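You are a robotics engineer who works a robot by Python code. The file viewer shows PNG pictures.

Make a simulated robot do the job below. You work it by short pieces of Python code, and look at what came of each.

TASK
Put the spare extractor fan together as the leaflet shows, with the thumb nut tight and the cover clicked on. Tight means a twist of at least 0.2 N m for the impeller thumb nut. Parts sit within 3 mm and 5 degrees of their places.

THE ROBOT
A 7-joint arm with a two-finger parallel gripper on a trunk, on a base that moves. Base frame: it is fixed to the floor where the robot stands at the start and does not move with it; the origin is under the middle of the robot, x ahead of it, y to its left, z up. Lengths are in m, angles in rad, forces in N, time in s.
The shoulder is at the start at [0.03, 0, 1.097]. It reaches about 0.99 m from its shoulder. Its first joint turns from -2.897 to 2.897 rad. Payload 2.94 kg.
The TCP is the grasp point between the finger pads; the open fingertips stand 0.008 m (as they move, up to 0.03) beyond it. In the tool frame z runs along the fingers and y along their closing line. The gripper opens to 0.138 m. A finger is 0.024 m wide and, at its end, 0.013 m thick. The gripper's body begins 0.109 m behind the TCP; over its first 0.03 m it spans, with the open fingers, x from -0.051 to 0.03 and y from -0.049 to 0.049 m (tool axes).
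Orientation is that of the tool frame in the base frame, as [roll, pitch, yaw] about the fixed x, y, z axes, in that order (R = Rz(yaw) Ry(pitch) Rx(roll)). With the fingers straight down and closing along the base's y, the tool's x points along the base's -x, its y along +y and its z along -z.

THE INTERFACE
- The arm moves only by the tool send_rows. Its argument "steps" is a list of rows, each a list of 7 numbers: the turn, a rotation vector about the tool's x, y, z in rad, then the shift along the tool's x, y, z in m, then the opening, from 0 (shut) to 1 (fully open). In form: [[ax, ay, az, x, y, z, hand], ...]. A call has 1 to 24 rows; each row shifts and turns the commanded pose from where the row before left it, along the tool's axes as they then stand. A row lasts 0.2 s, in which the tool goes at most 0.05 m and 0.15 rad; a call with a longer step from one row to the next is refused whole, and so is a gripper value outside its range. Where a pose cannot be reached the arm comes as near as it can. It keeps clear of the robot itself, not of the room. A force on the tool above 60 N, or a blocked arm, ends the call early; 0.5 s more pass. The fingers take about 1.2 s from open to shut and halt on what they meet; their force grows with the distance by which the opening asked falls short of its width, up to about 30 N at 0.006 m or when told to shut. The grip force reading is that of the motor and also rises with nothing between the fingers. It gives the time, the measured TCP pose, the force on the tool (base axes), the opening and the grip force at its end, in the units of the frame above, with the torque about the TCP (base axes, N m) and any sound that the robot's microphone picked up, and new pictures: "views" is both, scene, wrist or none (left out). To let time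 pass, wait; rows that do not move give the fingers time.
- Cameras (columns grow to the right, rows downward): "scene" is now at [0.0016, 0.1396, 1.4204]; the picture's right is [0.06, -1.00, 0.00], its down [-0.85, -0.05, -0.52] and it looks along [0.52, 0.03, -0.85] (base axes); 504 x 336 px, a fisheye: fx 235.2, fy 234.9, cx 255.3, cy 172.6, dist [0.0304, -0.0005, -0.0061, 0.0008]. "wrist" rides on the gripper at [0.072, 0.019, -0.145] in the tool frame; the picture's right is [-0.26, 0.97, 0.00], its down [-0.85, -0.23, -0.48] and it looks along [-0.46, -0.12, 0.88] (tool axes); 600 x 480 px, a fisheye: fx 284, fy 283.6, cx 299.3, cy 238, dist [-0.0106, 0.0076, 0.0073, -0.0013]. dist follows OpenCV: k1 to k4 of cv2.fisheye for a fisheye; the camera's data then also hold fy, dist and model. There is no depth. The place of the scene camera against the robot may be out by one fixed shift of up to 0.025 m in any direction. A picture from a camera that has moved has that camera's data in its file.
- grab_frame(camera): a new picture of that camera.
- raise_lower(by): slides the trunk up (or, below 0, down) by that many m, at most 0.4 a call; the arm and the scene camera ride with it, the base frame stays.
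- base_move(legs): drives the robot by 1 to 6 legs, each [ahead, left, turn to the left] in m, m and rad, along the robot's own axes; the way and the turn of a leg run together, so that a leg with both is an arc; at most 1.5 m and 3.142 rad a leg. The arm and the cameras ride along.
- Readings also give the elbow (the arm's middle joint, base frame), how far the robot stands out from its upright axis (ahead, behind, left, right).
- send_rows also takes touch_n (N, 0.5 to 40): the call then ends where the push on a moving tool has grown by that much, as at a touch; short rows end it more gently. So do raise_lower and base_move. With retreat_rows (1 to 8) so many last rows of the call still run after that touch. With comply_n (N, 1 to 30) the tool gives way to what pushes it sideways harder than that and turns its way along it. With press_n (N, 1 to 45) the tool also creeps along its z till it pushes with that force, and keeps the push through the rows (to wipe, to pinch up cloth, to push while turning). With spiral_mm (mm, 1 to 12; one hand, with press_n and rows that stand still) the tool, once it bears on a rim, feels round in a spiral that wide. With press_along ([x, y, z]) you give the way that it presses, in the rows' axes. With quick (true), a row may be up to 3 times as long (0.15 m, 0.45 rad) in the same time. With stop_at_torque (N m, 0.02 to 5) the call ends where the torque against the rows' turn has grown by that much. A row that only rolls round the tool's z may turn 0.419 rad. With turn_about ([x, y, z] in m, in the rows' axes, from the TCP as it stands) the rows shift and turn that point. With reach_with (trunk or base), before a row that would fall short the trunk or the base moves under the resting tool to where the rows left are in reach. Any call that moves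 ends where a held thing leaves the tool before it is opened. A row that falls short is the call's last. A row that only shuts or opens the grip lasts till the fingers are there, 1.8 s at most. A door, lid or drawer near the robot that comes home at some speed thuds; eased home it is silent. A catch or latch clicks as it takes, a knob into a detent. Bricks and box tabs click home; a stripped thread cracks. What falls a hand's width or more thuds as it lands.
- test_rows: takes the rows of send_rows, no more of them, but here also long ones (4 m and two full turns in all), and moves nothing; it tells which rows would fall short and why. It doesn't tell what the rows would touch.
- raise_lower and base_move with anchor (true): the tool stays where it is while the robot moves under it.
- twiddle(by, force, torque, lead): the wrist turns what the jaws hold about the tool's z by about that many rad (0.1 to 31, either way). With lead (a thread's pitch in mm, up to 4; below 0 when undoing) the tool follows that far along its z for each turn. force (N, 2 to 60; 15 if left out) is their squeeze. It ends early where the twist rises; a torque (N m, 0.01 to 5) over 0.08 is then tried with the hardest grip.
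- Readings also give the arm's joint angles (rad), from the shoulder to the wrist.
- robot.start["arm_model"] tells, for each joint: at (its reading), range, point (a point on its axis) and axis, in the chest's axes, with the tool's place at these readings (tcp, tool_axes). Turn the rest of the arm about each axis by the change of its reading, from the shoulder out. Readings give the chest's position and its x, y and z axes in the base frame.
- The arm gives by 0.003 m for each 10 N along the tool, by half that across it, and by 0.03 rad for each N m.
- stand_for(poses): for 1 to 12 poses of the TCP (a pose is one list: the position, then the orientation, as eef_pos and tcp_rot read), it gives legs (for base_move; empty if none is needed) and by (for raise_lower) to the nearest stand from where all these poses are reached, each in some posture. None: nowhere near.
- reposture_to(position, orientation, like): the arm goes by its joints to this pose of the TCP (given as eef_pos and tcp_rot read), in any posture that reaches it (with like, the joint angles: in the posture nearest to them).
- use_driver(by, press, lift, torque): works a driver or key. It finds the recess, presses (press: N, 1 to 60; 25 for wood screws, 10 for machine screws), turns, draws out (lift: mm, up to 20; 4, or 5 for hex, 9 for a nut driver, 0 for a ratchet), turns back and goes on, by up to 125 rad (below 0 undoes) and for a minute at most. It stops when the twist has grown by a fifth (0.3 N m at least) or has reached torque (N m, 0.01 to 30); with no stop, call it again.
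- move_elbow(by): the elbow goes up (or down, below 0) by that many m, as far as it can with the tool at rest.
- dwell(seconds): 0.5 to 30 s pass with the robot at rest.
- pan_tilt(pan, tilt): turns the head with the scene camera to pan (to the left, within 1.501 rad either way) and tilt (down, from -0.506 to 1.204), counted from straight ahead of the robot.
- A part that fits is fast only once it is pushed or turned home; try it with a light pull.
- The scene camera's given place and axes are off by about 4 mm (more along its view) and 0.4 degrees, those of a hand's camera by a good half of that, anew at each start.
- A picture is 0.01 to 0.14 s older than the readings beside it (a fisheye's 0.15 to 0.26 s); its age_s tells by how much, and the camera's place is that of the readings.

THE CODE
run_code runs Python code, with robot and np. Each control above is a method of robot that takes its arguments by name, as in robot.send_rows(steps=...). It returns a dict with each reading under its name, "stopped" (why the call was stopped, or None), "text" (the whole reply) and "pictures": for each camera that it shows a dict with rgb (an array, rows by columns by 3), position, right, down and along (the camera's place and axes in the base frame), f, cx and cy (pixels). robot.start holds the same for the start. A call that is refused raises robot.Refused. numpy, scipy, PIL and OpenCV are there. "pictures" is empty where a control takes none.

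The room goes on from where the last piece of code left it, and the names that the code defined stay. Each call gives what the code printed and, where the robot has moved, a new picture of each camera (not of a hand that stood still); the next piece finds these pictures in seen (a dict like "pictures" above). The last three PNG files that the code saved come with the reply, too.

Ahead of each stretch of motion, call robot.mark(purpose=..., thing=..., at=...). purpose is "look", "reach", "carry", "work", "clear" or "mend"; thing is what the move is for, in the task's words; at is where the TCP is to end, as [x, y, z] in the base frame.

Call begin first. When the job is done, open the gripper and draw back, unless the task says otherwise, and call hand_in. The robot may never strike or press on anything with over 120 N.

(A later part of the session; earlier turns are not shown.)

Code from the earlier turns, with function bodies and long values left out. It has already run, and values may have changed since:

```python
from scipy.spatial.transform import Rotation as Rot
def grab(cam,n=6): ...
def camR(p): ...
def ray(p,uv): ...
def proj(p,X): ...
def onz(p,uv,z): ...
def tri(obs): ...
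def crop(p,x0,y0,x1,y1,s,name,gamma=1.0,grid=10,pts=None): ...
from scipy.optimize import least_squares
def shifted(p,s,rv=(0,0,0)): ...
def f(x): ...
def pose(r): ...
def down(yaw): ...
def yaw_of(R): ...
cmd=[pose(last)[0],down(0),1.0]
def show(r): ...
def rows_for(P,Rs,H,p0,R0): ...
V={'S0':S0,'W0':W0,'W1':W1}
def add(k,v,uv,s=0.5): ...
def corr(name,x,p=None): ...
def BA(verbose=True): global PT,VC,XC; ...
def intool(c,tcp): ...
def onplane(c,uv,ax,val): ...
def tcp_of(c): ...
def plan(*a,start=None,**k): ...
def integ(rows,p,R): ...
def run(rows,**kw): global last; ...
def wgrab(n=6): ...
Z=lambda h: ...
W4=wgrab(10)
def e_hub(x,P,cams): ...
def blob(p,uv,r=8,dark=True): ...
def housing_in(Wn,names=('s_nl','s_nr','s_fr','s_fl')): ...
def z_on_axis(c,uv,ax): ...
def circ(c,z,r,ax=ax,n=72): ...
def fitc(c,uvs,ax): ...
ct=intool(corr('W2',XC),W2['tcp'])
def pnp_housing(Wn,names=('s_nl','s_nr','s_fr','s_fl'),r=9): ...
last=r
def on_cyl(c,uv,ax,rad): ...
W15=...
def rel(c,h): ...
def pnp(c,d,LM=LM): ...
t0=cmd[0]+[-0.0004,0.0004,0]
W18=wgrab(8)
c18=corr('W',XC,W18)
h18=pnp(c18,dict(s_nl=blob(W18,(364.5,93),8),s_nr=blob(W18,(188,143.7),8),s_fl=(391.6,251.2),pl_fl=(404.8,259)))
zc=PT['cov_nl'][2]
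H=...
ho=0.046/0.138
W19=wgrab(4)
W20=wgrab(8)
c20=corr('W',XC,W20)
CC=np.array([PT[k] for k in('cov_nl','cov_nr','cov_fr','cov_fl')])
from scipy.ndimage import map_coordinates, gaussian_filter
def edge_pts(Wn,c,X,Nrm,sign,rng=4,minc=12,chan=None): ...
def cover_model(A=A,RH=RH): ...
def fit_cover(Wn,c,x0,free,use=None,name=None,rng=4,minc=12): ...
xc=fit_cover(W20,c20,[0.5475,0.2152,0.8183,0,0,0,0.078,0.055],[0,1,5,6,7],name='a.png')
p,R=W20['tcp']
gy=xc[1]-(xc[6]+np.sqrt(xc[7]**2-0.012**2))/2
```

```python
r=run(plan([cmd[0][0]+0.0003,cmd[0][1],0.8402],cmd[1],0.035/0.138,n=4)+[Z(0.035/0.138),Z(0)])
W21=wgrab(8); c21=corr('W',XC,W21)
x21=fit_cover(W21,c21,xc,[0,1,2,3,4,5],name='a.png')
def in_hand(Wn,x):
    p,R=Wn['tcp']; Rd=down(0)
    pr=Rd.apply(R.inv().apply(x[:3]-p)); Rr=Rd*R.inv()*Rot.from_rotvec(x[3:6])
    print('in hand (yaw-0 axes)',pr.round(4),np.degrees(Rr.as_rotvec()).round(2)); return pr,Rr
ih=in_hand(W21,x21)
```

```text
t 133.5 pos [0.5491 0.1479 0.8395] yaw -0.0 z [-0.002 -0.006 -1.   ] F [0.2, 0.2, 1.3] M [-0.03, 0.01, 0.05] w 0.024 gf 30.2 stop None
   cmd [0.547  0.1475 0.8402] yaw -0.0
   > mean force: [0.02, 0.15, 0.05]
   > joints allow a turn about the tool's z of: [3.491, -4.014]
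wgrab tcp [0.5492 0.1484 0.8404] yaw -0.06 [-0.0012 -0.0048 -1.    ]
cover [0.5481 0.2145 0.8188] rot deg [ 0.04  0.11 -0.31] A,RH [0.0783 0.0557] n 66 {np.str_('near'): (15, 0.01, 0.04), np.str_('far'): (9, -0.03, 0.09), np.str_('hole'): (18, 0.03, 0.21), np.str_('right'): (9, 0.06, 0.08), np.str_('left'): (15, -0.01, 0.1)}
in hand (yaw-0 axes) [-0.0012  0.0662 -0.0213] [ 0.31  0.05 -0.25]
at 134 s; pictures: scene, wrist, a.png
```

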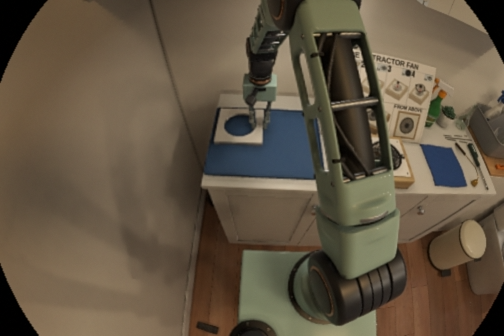

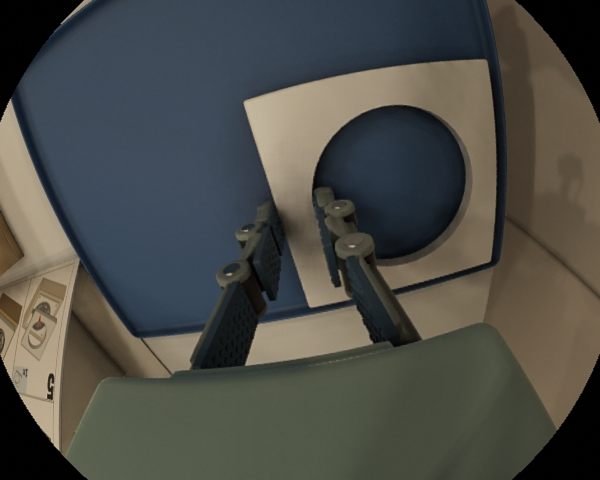

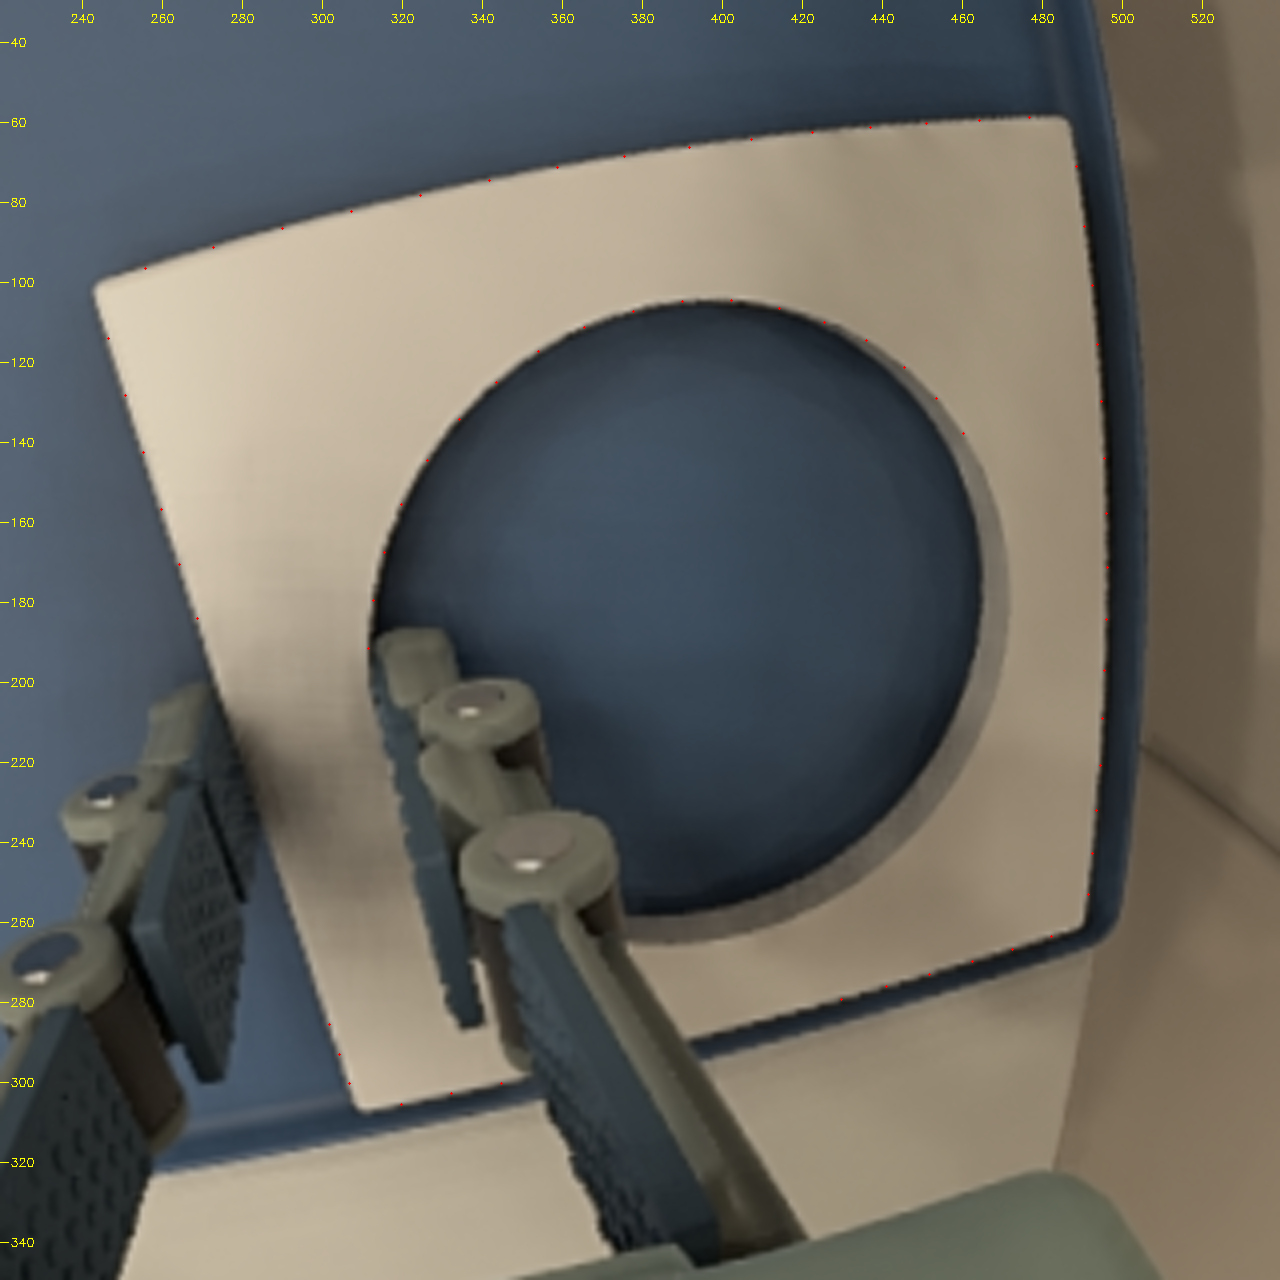

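```python
tp=np.array([0.4222+0.0012,-0.2665-0.0662,0.907])
rows=plan(tp,down(0),via=[[0.547,0.1475,0.96],[0.43,0.14,0.95],[0.423,-0.15,0.96],[0.4234,-0.333,0.96],[0.4234,-0.333,0.96]],n=22)+[Z(0)]*2
p,R=cmd[0],cmd[1]
for w_ in rows:
    p,R=integ([w_],p,R); lx=0.542+(p[2]-0.04-0.791)*0.478
    print(p.round(3),np.hypot(max(lx-p[0]-0.078,0),max(p[1]-0.03+0.058,0)).round(3),end=' | ')
t=robot.test_rows(steps=rows)['text']; print(len(rows),t)
if t.startswith('every'):
    robot.mark(purpose='carry',thing='cover',at=[0.4234,-0.3327,0.889])
    r=run(rows)
    W22=wgrab(8); c22=corr('W',XC,W22)
    crop(W22,200,30,540,350,4,'a.png',1.0,grid=20)
```

```text
[0.547 0.147 0.852] 0.175 | [0.542 0.146 0.875] 0.174 | [0.53  0.14  0.901] 0.168 | [0.514 0.124 0.919] 0.152 | [0.499 0.102 0.931] 0.131 | [0.486 0.077 0.939] 0.109 | [0.475 0.05  0.944] 0.089 | [0.466 0.022 0.947] 0.074 | [ 0.458 -0.006  0.95 ] 0.066 | [ 0.452 -0.034  0.952] 0.07 | [ 0.446 -0.063  0.953] 0.076 | [ 0.441 -0.092  0.954] 0.082 | [ 0.437 -0.121  0.955] 0.086 | [ 0.434 -0.15   0.956] 0.09 | [ 0.431 -0.179  0.956] 0.093 | [ 0.428 -0.208  0.956] 0.095 | [ 0.426 -0.238  0.955] 0.097 | [ 0.425 -0.267  0.953] 0.097 | [ 0.424 -0.296  0.949] 0.097 | [ 0.423 -0.323  0.939] 0.092 | [ 0.423 -0.333  0.919] 0.083 | [ 0.423 -0.333  0.907] 0.077 | [ 0.423 -0.333  0.907] 0.077 | [ 0.423 -0.333  0.907] 0.077 | 24 every row is in reach
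t 138.4 pos [ 0.4213 -0.3312  0.9094] yaw -0.0 z [ 0.001 -0.004 -1.   ] F [0.1, -0.9, -0.6] M [-0.06, 0.0, 0.02] w 0.024 gf 29.5 stop None
   cmd [ 0.4234 -0.3327  0.907 ] yaw -0.0
   > mean force: [-0.11, -0.24, -0.84]
   > joints allow a turn about the tool's z of: [4.538, -3.142]
wgrab tcp [ 0.4233 -0.3316  0.9087] yaw 0.11 [ 0.0035 -0.0021 -1.    ]
at 138 s; pictures: scene, wrist, a.png
```

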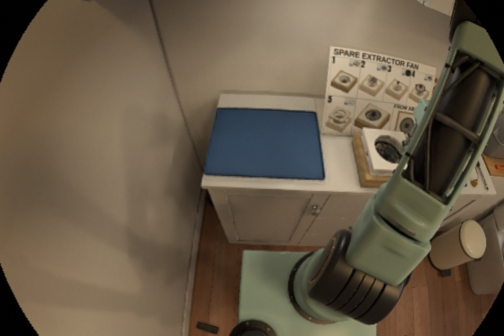

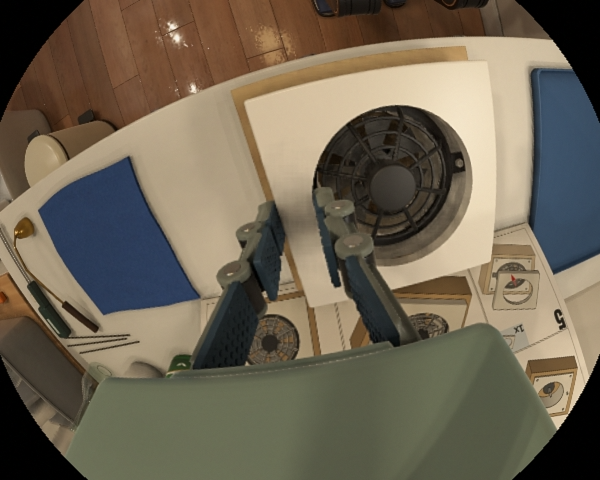

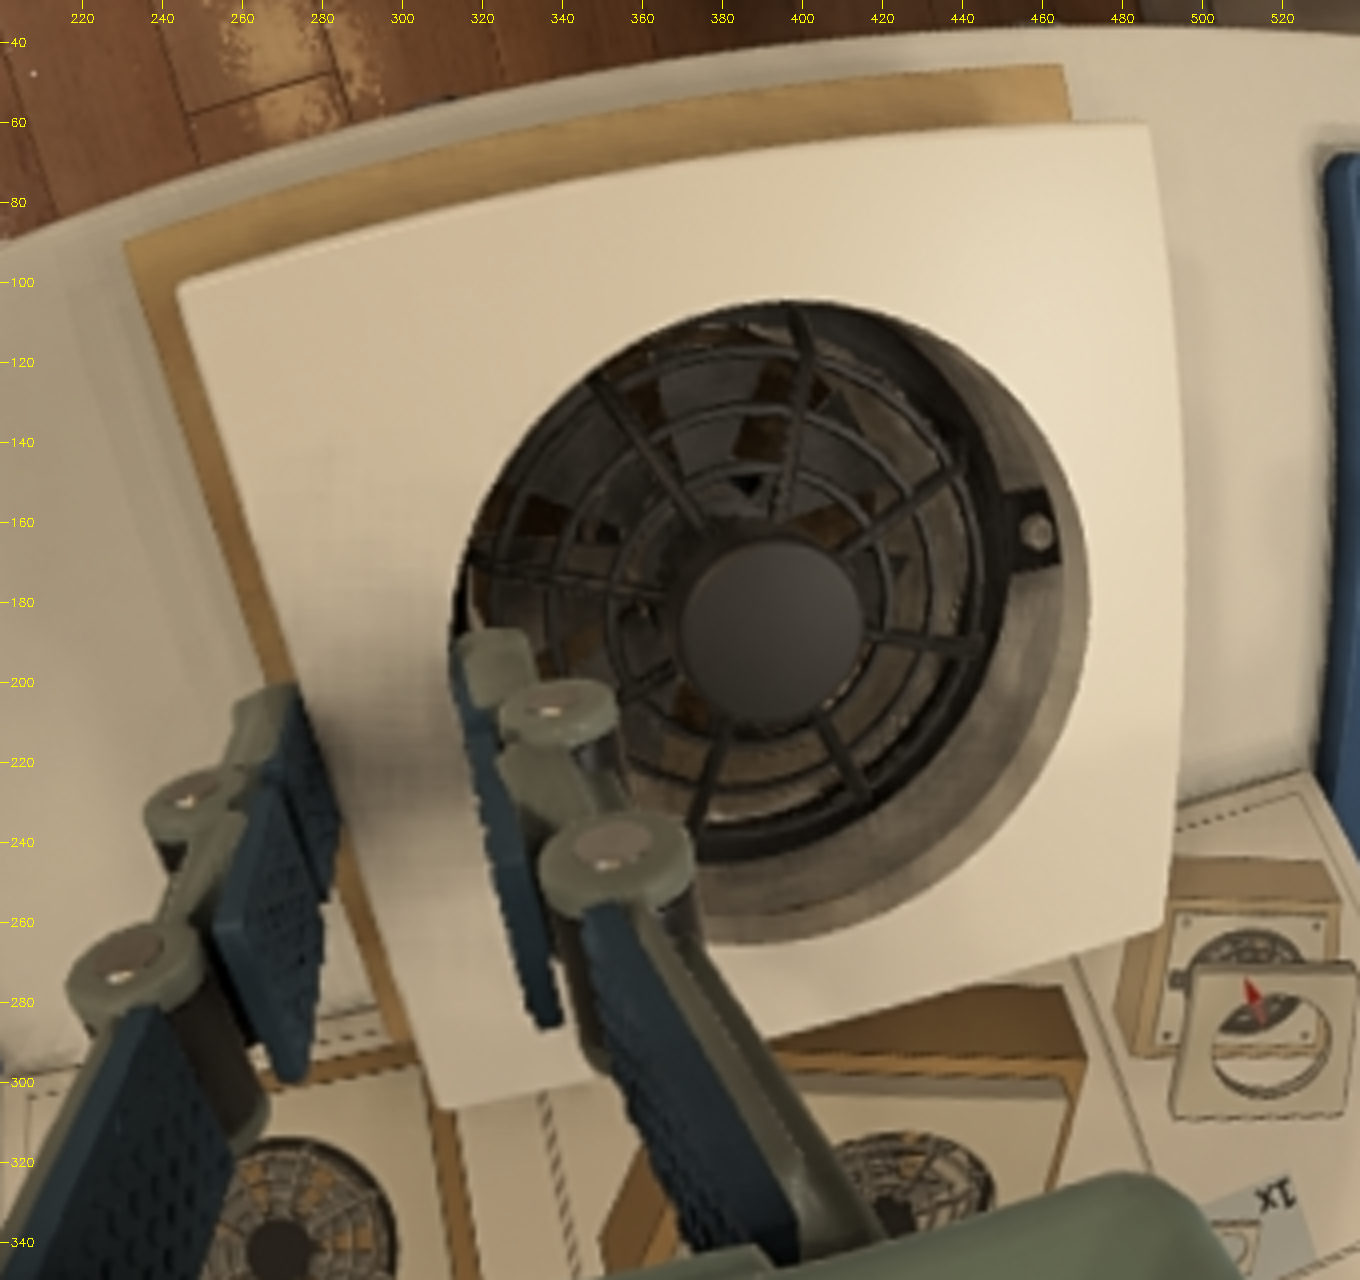

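```python
def cover_model(A=A,RH=RH):
    X=[];N=[];K=[]
    for t in np.linspace(-0.07,0.055,13): X.append([-A,t,0]);N.append([-1,0,0]);K.append('near')
    for t in np.linspace(-0.07,0.07,15): X.append([t,A,0]);N.append([0,1,0]);K.append('left')
    for t in np.linspace(0.02,0.045,4): X.append([A,t,0]);N.append([1,0,0]);K.append('far')
    for t in np.r_[np.linspace(-0.07,-0.025,6),np.linspace(0.055,0.07,3)]: X.append([t,-A,0]);N.append([0,-1,0]);K.append('right')
    for a in np.radians(np.r_[np.arange(10,100,10),np.arange(140,261,8)]): X.append([RH*np.cos(a),RH*np.sin(a),0]);N.append([-np.cos(a),-np.sin(a),0]);K.append('hole')
    return np.array(X,float),np.array(N,float),np.array(K)
def edge_pts_b(Wn): 
    q=dict(Wn); q['frgb']=Wn['frgb'][...,::-1]; return q
def cover_now(Wn,c,prev,name=None):
    p,R=Wn['tcp']; Rd=down(0)
    x0=np.r_[p+(R*Rd.inv()).apply(prev[0]),(R*Rd.inv()*prev[1]).as_rotvec(),xc[6:]]
    x=fit_cover(edge_pts_b(Wn),c,x0,[0,1,2,3,4,5],name=name,minc=5); return x,in_hand(Wn,x)
x22,ih22=cover_now(W22,c22,ih,'a.png')
def wood_edges(Wn,c,h,segs):
    X=[];N=[];K=[]
    for k,ts in segs.items():
        for t in ts:
            X.append({'near':[-.09,t,-.004],'right':[t,-.09,-.004],'left':[t,.09,-.004],'far':[.09,t,-.004]}[k]); N.append({'near':[-1,0,0],'right':[0,-1,0],'left':[0,1,0],'far':[1,0,0]}[k]); K.append(k)
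    X,N,K=np.array(X),np.array(N,float),np.array(K); Rm=Rot.from_euler('z',h[3])
    ch=(Wn['frgb'][...,2]/np.maximum(Wn['frgb'][...,0],1))*255
    uv,ok=edge_pts(Wn,c,Rm.apply(X)+h[:3],Rm.apply(N),1,4,5,chan=Wn['frgb'][...,2])
    return uv[ok],N[ok],K[ok]
uv,N,K=wood_edges(W18,c18,h18,dict(near=np.linspace(-.08,.08,15),right=np.linspace(-.08,-.01,8),left=np.linspace(-.085,.05,12)))
q=onz(rel(c18,h18),uv,-0.004); WOFF={k:((q*N).sum(1)[K==k]).mean() for k in set(K)}; print(WOFF,{k:((q*N).sum(1)[K==k]).round(4) for k in set(K)})
def wood_fit(Wn,c,h0,extra=()):
    h=np.array(h0)
    for it in range(2):
        uv,N,K=wood_edges(Wn,c,h,dict(near=np.linspace(-.08,.08,15),right=np.r_[np.linspace(-.08,-.01,8),0.06,0.07,0.08],left=[-.087,-.085]))
        def res(x):
            q=onz(rel(c,x),uv,-0.004); r=list(1000*((q*N).sum(1)-np.array([WOFF[k] for k in K])))
            for P_,u in extra: r+=list((proj(rel(c,x),P_)[0]-u)*0.7)
            return r
        o=least_squares(res,h,x_scale=0.001,loss='soft_l1',f_scale=0.2); h=o.x
    print('housing',h[:3].round(4),'yaw %.2f'%np.degrees(h[3]),np.round(o.fun,1)); return h
h22=wood_fit(W22,c22,[0.4222,-0.2665,0.853,0],[([0,0.064,0.0075],(458.8,162.7))])
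print('cover - housing',(x22[:3]-h22[:3]).round(4),'yaw diff',np.degrees(x22[5]-h22[3]))
print('guard hub',onz(rel(c22,h22),[(392.3,187)],0.0255))
```

```text
cover [ 0.4223 -0.2651  0.8877] rot deg [-0.64 -0.61 -0.27] A,RH [0.0783 0.0557] n 66 {np.str_('near'): (13, -0.04, 0.06), np.str_('far'): (4, -0.32, 0.84), np.str_('hole'): (25, 0.3, 0.26), np.str_('right'): (9, -0.08, 0.09), np.str_('left'): (15, -0.1, 0.14)}
in hand (yaw-0 axes) [-0.001   0.0665 -0.0209] [-0.52 -0.41 -0.37]
{np.str_('near'): np.float64(0.09028897571250566), np.str_('right'): np.float64(0.09002364009699387), np.str_('left'): np.float64(0.09047338656863797)} {np.str_('near'): array([0.0903, 0.0904, 0.0902, 0.0905, 0.0904, 0.0904, 0.0904, 0.0904,
       0.0904, 0.0904, 0.0904, 0.0903, 0.0901, 0.09  , 0.0899]), np.str_('right'): array([0.09  , 0.0899, 0.0901, 0.0901, 0.0898, 0.0901, 0.0901, 0.0901]), np.str_('left'): array([0.0905, 0.0907, 0.0906, 0.0906, 0.0905, 0.0903, 0.0904, 0.0905,
       0.0906, 0.0904, 0.0904, 0.0901])}
housing [ 0.4213 -0.2669  0.8521] yaw 0.02 [-0.  -0.1  0.1  0.  -0.1  0.  -0.2  0.1  0.  -0.1 -0.1  0.1 -0.1 -0.1
  0.2  0.2 -0.1  0.  -0.1  0.   0.  -0.1  0.1 -0.2 -0.   0.3  0.1  0.2
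  0.6  0.2]
cover - housing [0.001  0.0019 0.0356] yaw diff -0.28909365556538236
guard hub [[0.0003944 0.0005181 0.0255   ]]
at 138 s; pictures: a.png
```

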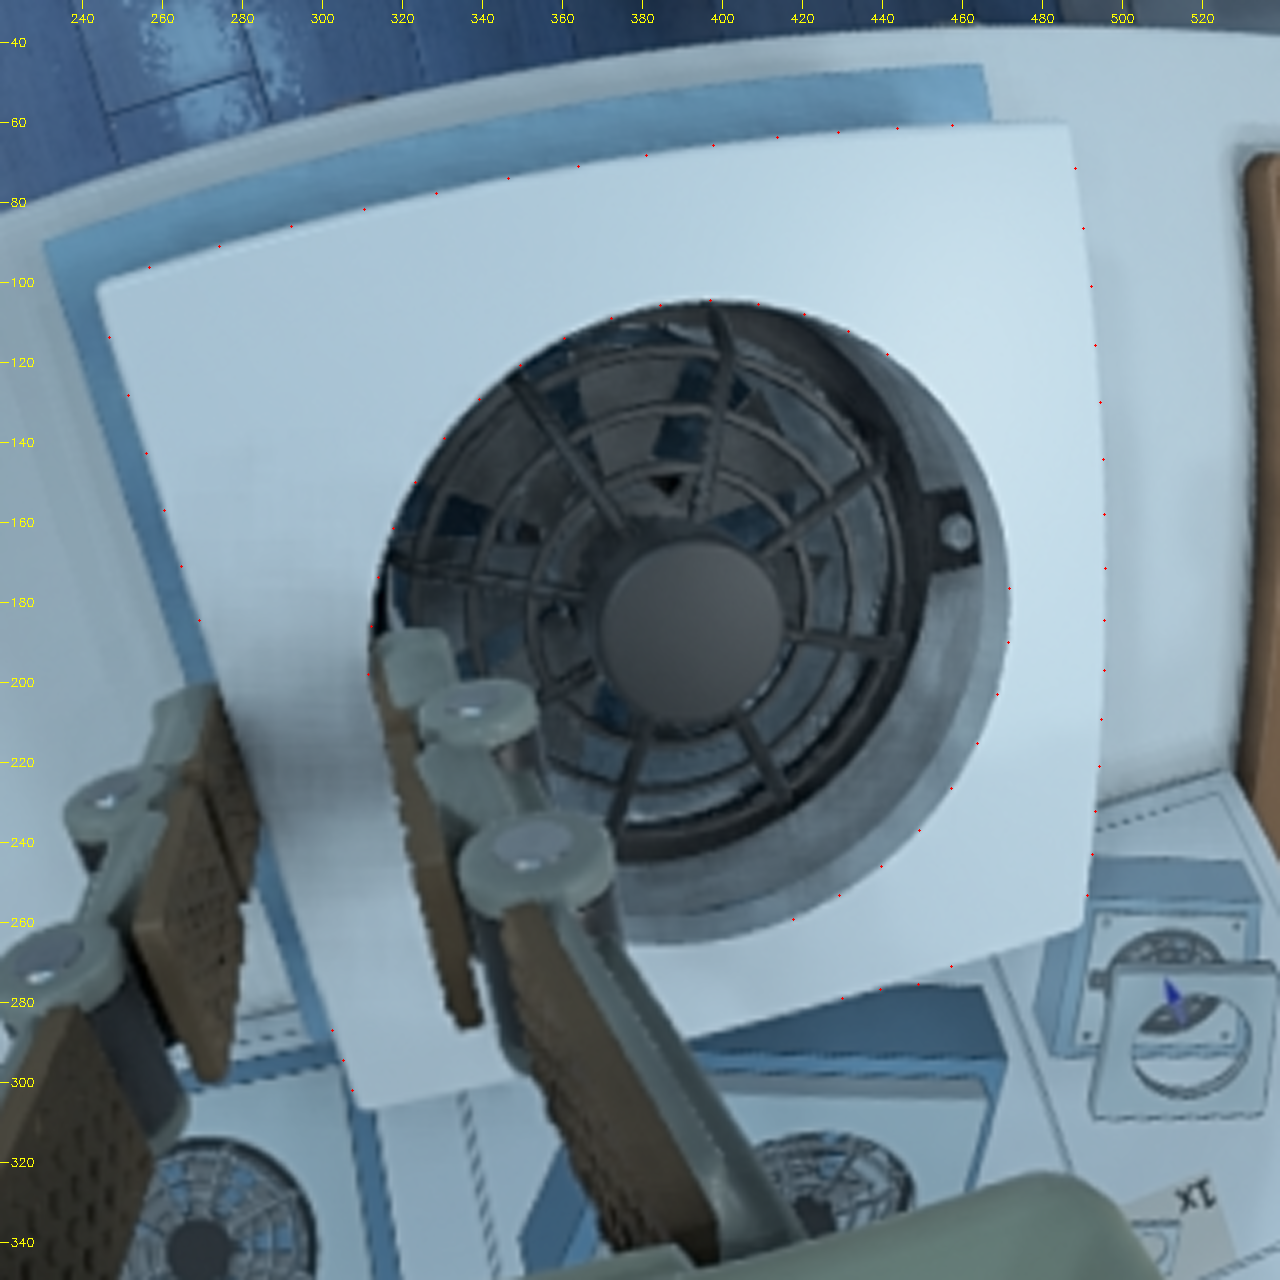

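```python
dR=Rot.from_rotvec(np.radians([0.55,0.25,0.3]))
cc=cmd[0]+cmd[1].apply(down(0).inv().apply(ih22[0]))
cc2=cc+[-0.0006,-0.0011,-0.0155]
R2=dR*cmd[1]; p2=cc2-R2.apply(down(0).inv().apply(ih22[0]))
r=run(plan(p2,R2,n=5)+[Z(0)]*2,touch_n=5)
W23=wgrab(8); c23=corr('W',XC,W23)
x23,ih23=cover_now(W23,c23,ih22)
h23=wood_fit(W23,c23,h22)
print('cover - housing',(x23[:3]-h23[:3]).round(4),'yaw diff',np.degrees(x23[5]-h23[3]))
crop(W23,200,30,540,350,4,'a.png',1.0,grid=20,pts=circ(rel(c23,h23),0.0255,0.0167,np.zeros(2),36))
```

```text
t 140.0 pos [ 0.4237 -0.333   0.8978] yaw 0.4 z [-0.     0.005 -1.   ] F [0.5, -1.0, 0.8] M [0.02, 0.0, 0.0] w 0.024 gf 29.0 stop stopped in row 5: the force on the tool changed by as much as was asked; the commanded pose now lies on the row's line, as far along as the tool got
   cmd [ 0.4237 -0.333   0.8978] yaw 0.4
   > joints allow a turn about the tool's z of: [4.538, -2.967]
   > stopped in row 5: the force on the tool changed by as much as was asked; the commanded pose now lies on the row's line, as far along as the tool got
wgrab tcp [ 0.4249 -0.3341  0.8996] yaw 0.44 [ 0.002   0.0053 -1.    ]
cover [ 0.4234 -0.2674  0.8791] rot deg [-0.3  -0.42  0.1 ] A,RH [0.0783 0.0557] n 66 {np.str_('near'): (13, -0.03, 0.05), np.str_('far'): (4, -0.48, 0.28), np.str_('hole'): (25, 0.29, 0.28), np.str_('right'): (9, -0.05, 0.05), np.str_('left'): (15, -0.08, 0.13)}
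in hand (yaw-0 axes) [-0.001   0.0666 -0.0208] [-0.6  -0.31 -0.34]
housing [ 0.4212 -0.2666  0.8546] yaw -0.06 [-0.  -0.  -0.   0.  -0.   0.1  0.  -0.   0.1  0.1 -0.  -0.1 -0.1  0.1
 -0.1  0.2 -0.  -0.1 -0.1 -0.1  0.1 -0.   0.1  0.1 -0.1  0.1 -0.   0. ]
cover - housing [ 0.0022 -0.0008  0.0246] yaw diff 0.1584303235959513
at 140 s; pictures: scene, wrist, a.png
```

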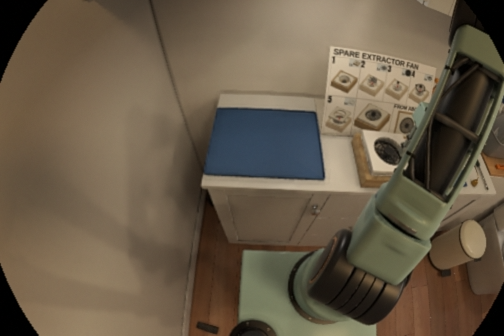

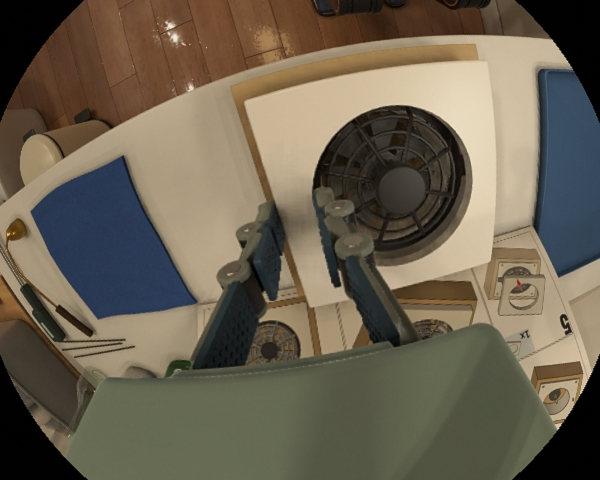

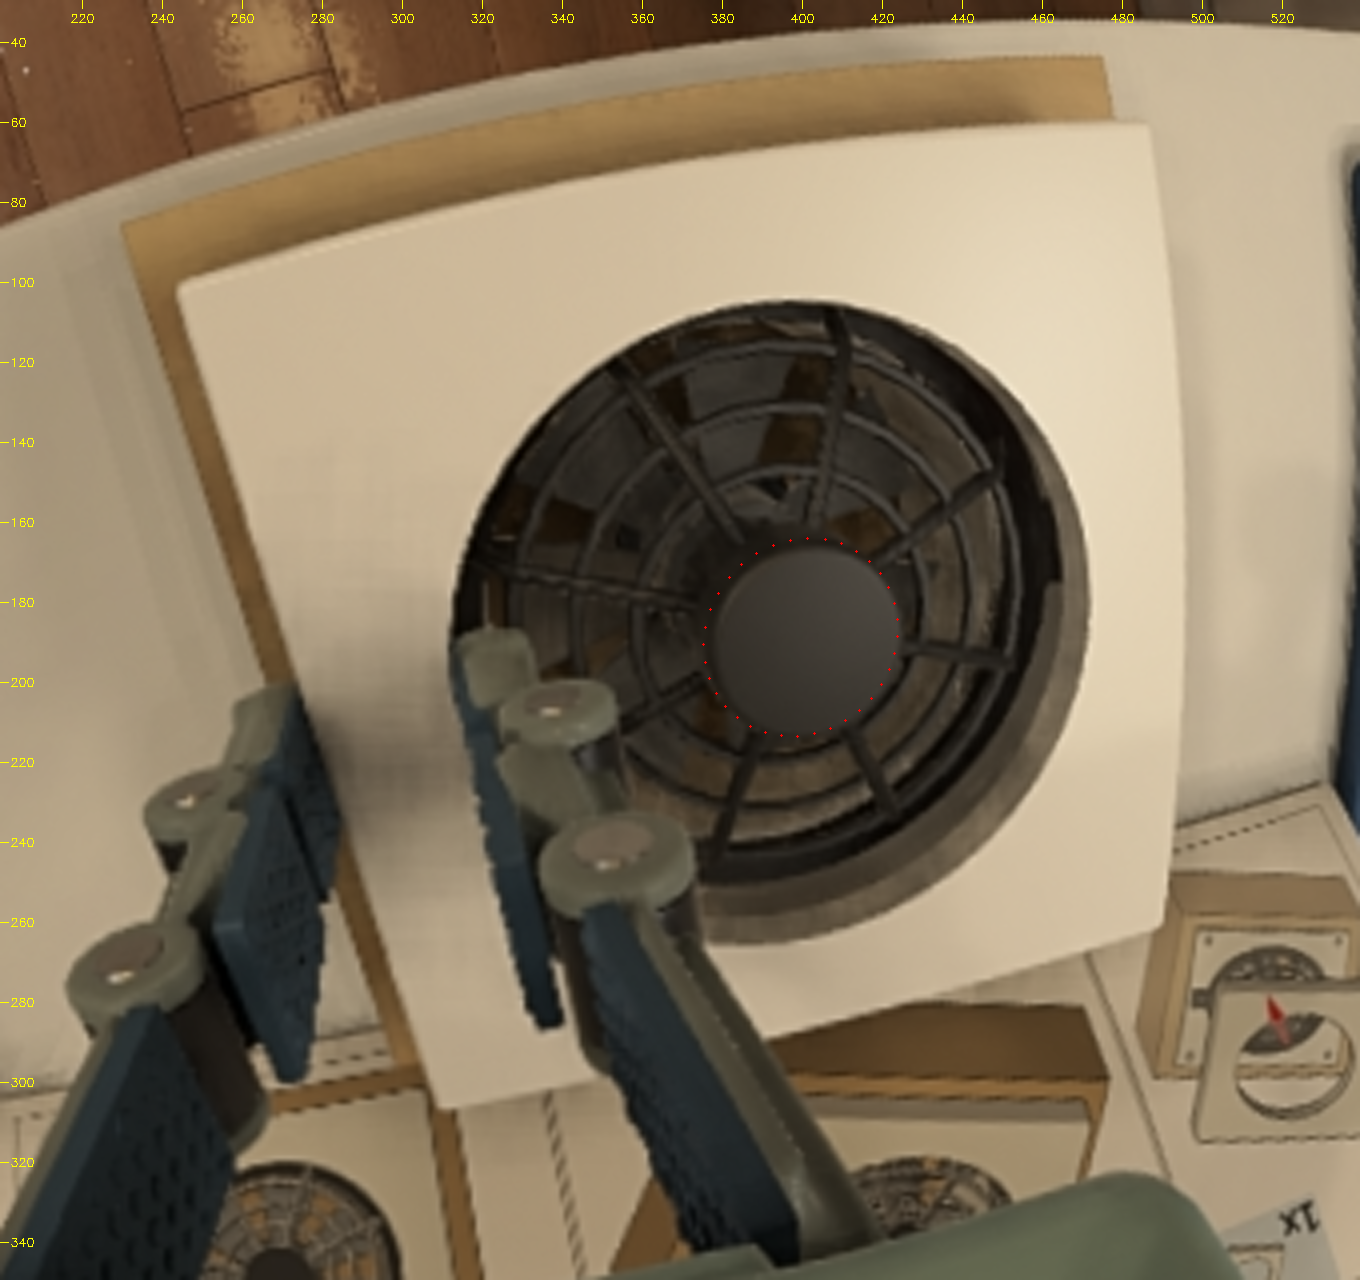

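```python
crop(W23,305,95,480,270,7,'a.png',0.5,grid=10)
crop(W4,470,105,555,230,11,'b.png',0.5,grid=5)
S2=grab('scene',8); crop(S2,345,115,425,195,14,'c.png',0.9,grid=5)
print(last['text'])
```

```text
clock: 140.0
eef_pos: [0.4237, -0.333, 0.8978]
tcp_rot: [3.137, 0.0, -3.134]
wrist_force: [0.5, -1.0, 0.8]
moment: [0.02, 0.0, 0.0]
gripper_width: 0.024
grip_force: 29.0
joint angles: [0.504, 0.616, -0.269, 1.689, 0.208, 0.867, -0.869]
elbow: [0.2298, -0.1204, 1.3726]
joints allow a turn about the tool's z of: [4.538, -2.967]
trunk travel left (down, up): [-0.317, 0.137]
robot x, y, heading: [-0.0017, -0.0007, -0.002]
stands out: [0.477, 0.283, 0.283, 0.388]
chest position: [-0.0003, -0.0003, 1.0968]
chest axes: [[1.0, 0.0, 0.0], [0.0, 1.0, 0.0001], [0.0, -0.0001, 1.0]]
head pan, tilt: [0.056, 1.025]
stopped in row 5: the force on the tool changed by as much as was asked; the commanded pose now lies on the row's line, as far along as the tool got
at 140 s; pictures: a.png, b.png, c.png
```

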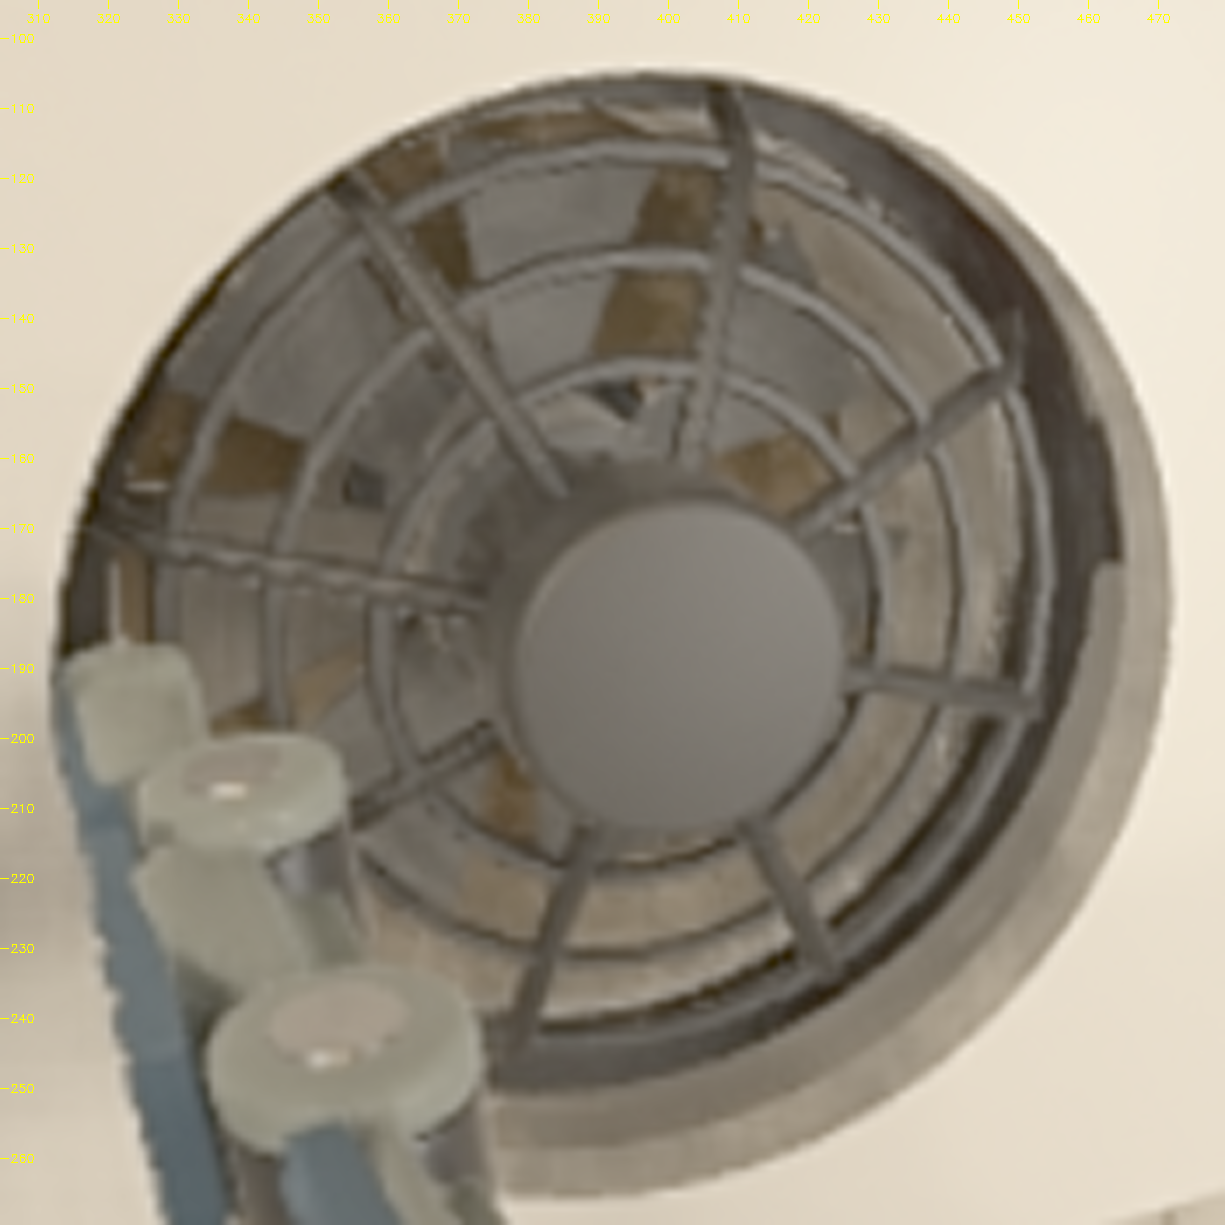

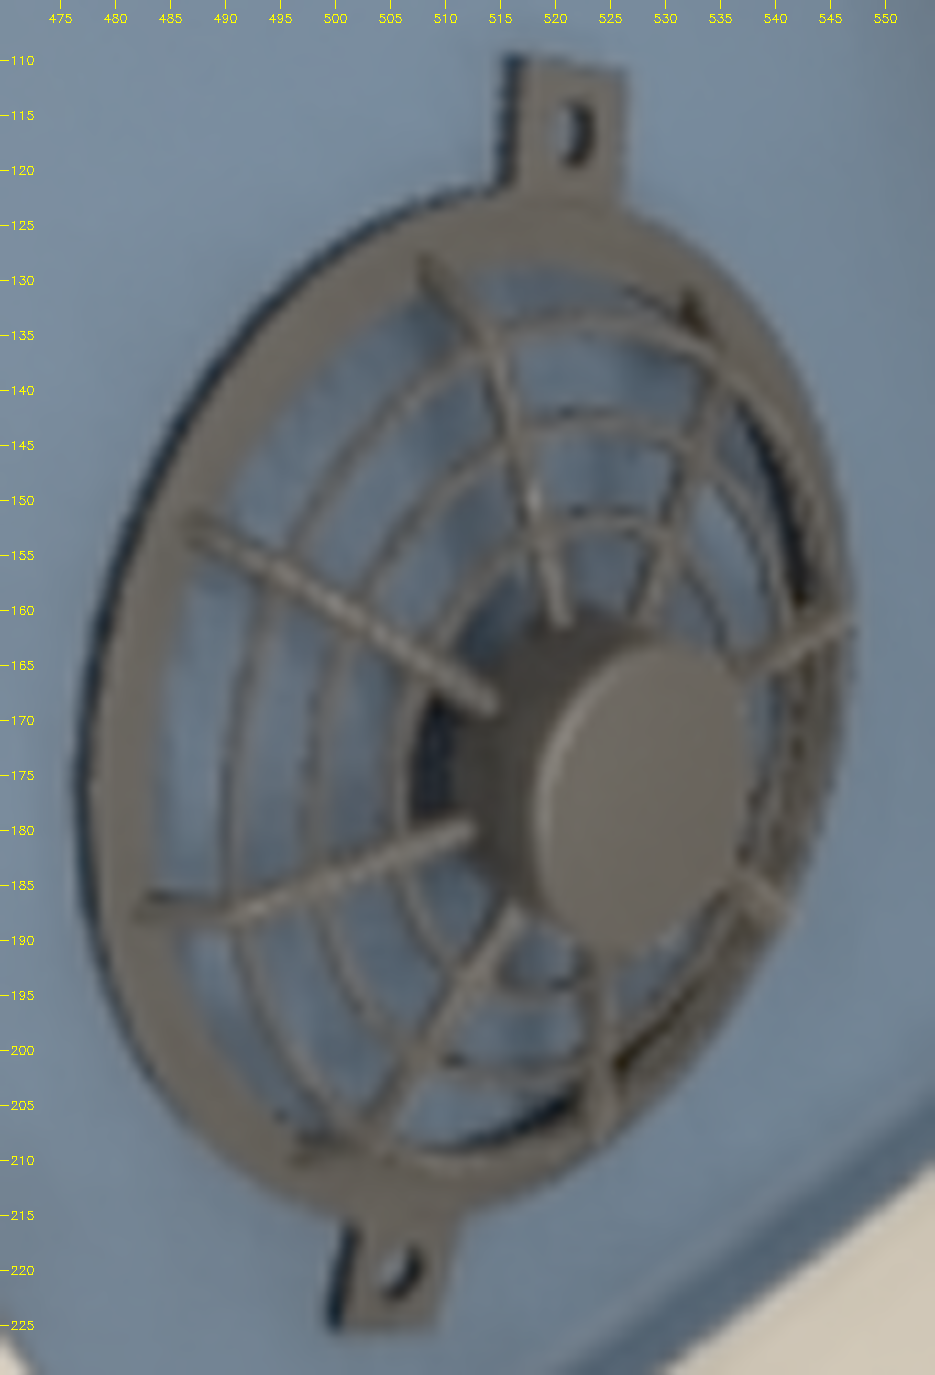

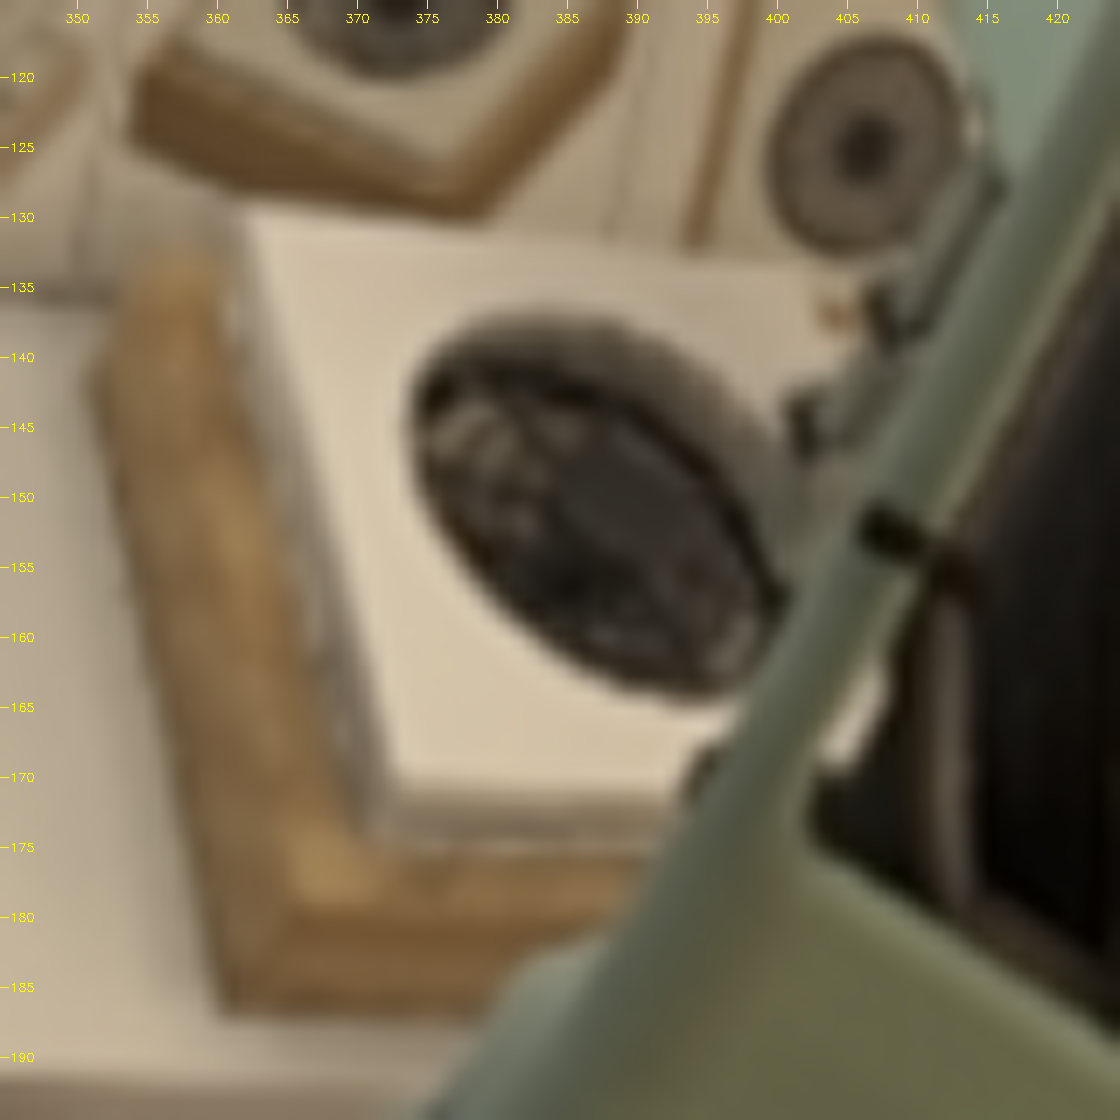

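```python
def ringfit(c,uvs,z0,free_c=None,ax=None):
    o=least_squares(lambda x:1000*(np.linalg.norm(onz(c,uvs,x[0])[:,:2]-ax,axis=1)-x[1]),[z0,0.04],x_scale=0.001); return o.x.round(4),o.fun.round(1)
g4=onz(VC['W4'],[(521.4,116.5),(505.6,220)],0.8044).mean(0)[:2]
print('W4 outer',ringfit(VC['W4'],[(514,135.7),(524,133.6),(534.5,137.5),(495,156),(490.5,175),(491,187.5),(504,208.5),(512,210),(524,207.3),(540,146)],0.812,ax=g4))
print('W4 mid',ringfit(VC['W4'],[(516.5,144),(524,142.5),(532.3,146),(501.5,160.5),(498,175),(498.5,185),(508,200),(516,202.5),(523.5,201.3),(540.5,157)],0.812,ax=g4))
print('W4 inner',ringfit(VC['W4'],[(518.5,152.5),(524,151.3),(530,153.5),(508.5,165),(505.8,175),(506,182),(512,193),(518,195)],0.812,ax=g4))
cr=rel(c23,h23)
print('W23 outer',ringfit(cr,[(410,118),(395,116),(358,126.5),(329,172),(448.3,149),(453.8,178),(450.5,195.5),(422.7,232),(378,244.5),(336,150),(432,129.5)],0.012,ax=np.zeros(2)))
print('W23 mid',ringfit(cr,[(408,132.7),(398,131.5),(368,139.8),(344,174.8),(437.5,156),(442,178),(440.3,194),(418.3,223.5),(382.5,230.8),(349,160)],0.012,ax=np.zeros(2)))
ms=[]
for i in range(6):
    r=robot.dwell(seconds=0.5); ms.append(r['moment']+r['mean force'])
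last=r; print(np.mean(ms,0).round(3),np.std(ms,0).round(3)); show(r)
W24=wgrab(6); c24=corr('W',XC,W24); x24,ih24=cover_now(W24,c24,ih23); h24=wood_fit(W24,c24,h23); print((x24[:3]-h24[:3]).round(4))
```

```text
W4 outer (array([0.8136, 0.0458]), array([-0.3, -0.2, -0.1,  0.6,  0. , -0.1,  0.5,  0.3,  1.5, -2. ]))
W4 mid (array([0.8155, 0.0361]), array([ 0.1, -0.2, -0.9,  0.7,  0.3, -0.1, -1. , -0.4,  1. ,  0.5]))
W4 inner (array([0.8168, 0.0258]), array([ 0.7,  0.4, -0. , -0.3, -0.1, -0.3, -0.3, -0.1]))
W23 outer (array([0.0145, 0.0459]), array([-0.3, -0.3,  0.4, -0.3,  0.2,  0. , -0.1, -0.4,  0.9,  0.4, -0.5]))
W23 mid (array([0.0153, 0.0358]), array([-0. , -0.2,  0. , -0. ,  0.2, -0.3,  0.4,  0.4, -0.9,  0.3]))
[-0.07  -0.003  0.02  -0.112 -1.868  0.573] [0.015 0.005 0.025 0.153 0.36  0.151]
t 143.1 pos [ 0.4234 -0.3332  0.8978] yaw 0.4 z [-0.     0.005 -1.   ] F [0.3, -1.6, 1.2] M [-0.08, 0.0, 0.02] w 0.024 gf 30.0 stop None
wgrab tcp [ 0.4249 -0.3336  0.8998] yaw 0.49 [ 0.0015  0.0047 -1.    ]
cover [ 0.4234 -0.267   0.8793] rot deg [-0.33 -0.38  0.12] A,RH [0.0783 0.0557] n 66 {np.str_('near'): (13, -0.04, 0.04), np.str_('far'): (4, -0.36, 0.19), np.str_('hole'): (25, 0.3, 0.27), np.str_('right'): (9, -0.05, 0.04), np.str_('left'): (15, -0.07, 0.11)}
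in hand (yaw-0 axes) [-0.001   0.0666 -0.0209] [-0.6  -0.29 -0.37]
housing [ 0.4213 -0.2666  0.8546] yaw -0.04 [-0.  -0.  -0.1  0.1 -0.1  0.1 -0.   0.1 -0.  -0.1  0.1  0.   0.1 -0.2
  0.   0.1 -0.1 -0.   0.   0.   0.  -0.1 -0.  -0.1 -0.   0.2 -0.  -0. ]
[ 0.0021 -0.0003  0.0247]
at 143 s; pictures: scene, wrist
```

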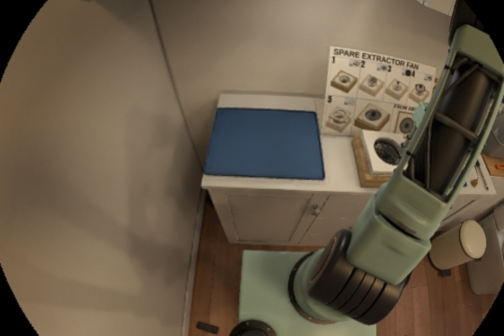

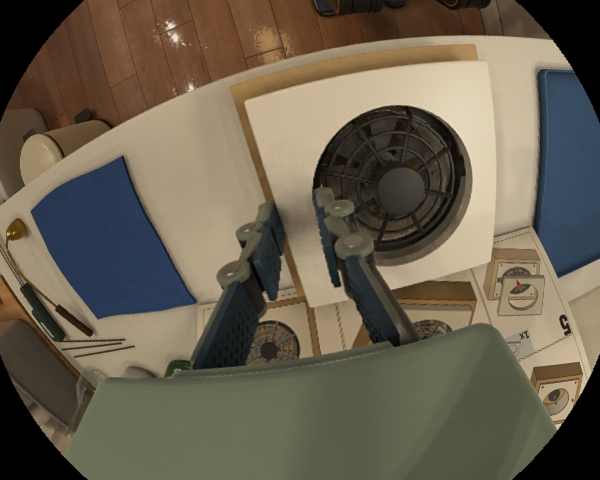

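```python
cmd[0]=np.array([p2[0],p2[1],0.8982]); cmd[1]=R2
print(cmd[0])
def cover_report(x,h):
    Rm=Rot.from_rotvec(x[3:6]); out={}
    for k,q in dict(left=(0,.0783,-.016),right=(0,-.0783,-.016),nl=(-.0783,.0783,-.016),fl=(.0783,.0783,-.016),tip=(0,-.044,-.009)).items():
        out[k]=(Rm.apply(q)+x[:3]-h[:3]); print(k,(1000*out[k]).round(1),end='  ')
    print(); return out
def tilt_goal(x,h,ih_,dth,lift,gain=1.0):
    cur=cover_report(x,h)
    dR=Rot.from_rotvec([-dth,0,-(x[5]-h[3])*0.7])
    left=cur['tip']+dR.apply(cur['left']-cur['tip'])
    sh=np.array([gain*(0-left[0]),gain*(0.0785-left[1]),lift])
    tipw=cmd[0]+(cmd[1]*down(0).inv()).apply(ih_[0]+ih_[1].apply([0,-.044,-.009]))
    pn=tipw+sh+dR.apply(cmd[0]-tipw); print('shift',(1000*sh).round(1),'left z',1000*(left[2]+lift)); return pn,dR*cmd[1]
pn,Rn=tilt_goal(x24,h24,ih24,np.radians(3.4),0.0008,0.9)
r=run(plan(pn,Rn,n=4)+[Z(0)]*2,touch_n=5)
W25=wgrab(8); c25=corr('W',XC,W25); x25,ih25=cover_now(W25,c25,ih24); h25=wood_fit(W25,c25,h24); cur=cover_report(x25,h25)
crop(W25,200,30,540,350,4,'a.png',1.0,grid=20,pts=circ(rel(c25,h25),0.0255,0.0167,np.zeros(2),36))
```

```text
[ 0.42323854 -0.33399092  0.8982    ]
left [ 2.  77.9  8.3]  right [  2.4 -78.7   9.2]  nl [-76.3  77.7   7.8]  fl [80.3 78.1  8.8]  tip [  2.2 -44.4  16. ]  
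shift [-2.   1.1  0.8] left z 1.8344733294977547
t 144.4 pos [ 0.4211 -0.3286  0.9006] yaw 0.1 z [-0.004 -0.055 -0.999] F [0.2, 1.1, 0.5] M [-0.01, -0.04, -0.01] w 0.024 gf 30.3 stop None
   cmd [ 0.4212 -0.3311  0.9003] yaw 0.2
   > mean force: [0.87, -0.01, 0.58]
   > joints allow a turn about the tool's z of: [4.538, -3.142]
wgrab tcp [ 0.421  -0.3298  0.8993] yaw 0.25 [-0.0016 -0.0527 -0.9986]
cover [ 0.4197 -0.2644  0.8749] rot deg [-3.6  -0.07 -0.11] A,RH [0.0783 0.0557] n 66 {np.str_('near'): (13, -0.04, 0.04), np.str_('far'): (4, -0.33, 0.25), np.str_('hole'): (25, 0.34, 0.29), np.str_('right'): (9, -0.05, 0.06), np.str_('left'): (15, -0.07, 0.12)}
in hand (yaw-0 axes) [-0.001   0.0666 -0.0209] [-0.58 -0.16 -0.36]
housing [ 0.4208 -0.2668  0.8524] yaw 0.02 [-0.1  0.  -0.1  0.1 -0.  -0.  -0.1 -0.   0.1 -0.  -0.   0.1  0.1 -0.2
 -0.   0.  -0.1  0.1  0.1 -0.1  0.1 -0.1 -0.2 -0.1  0.   0.3 -0.  -0. ]
left [-0.9 79.5  1.6]  right [ -1.2 -76.8  11.4]  nl [-79.2  79.6   1.5]  fl [77.4 79.4  1.7]  tip [ -1.2 -42.1  16.3]
at 144 s; pictures: scene, wrist, a.png
```

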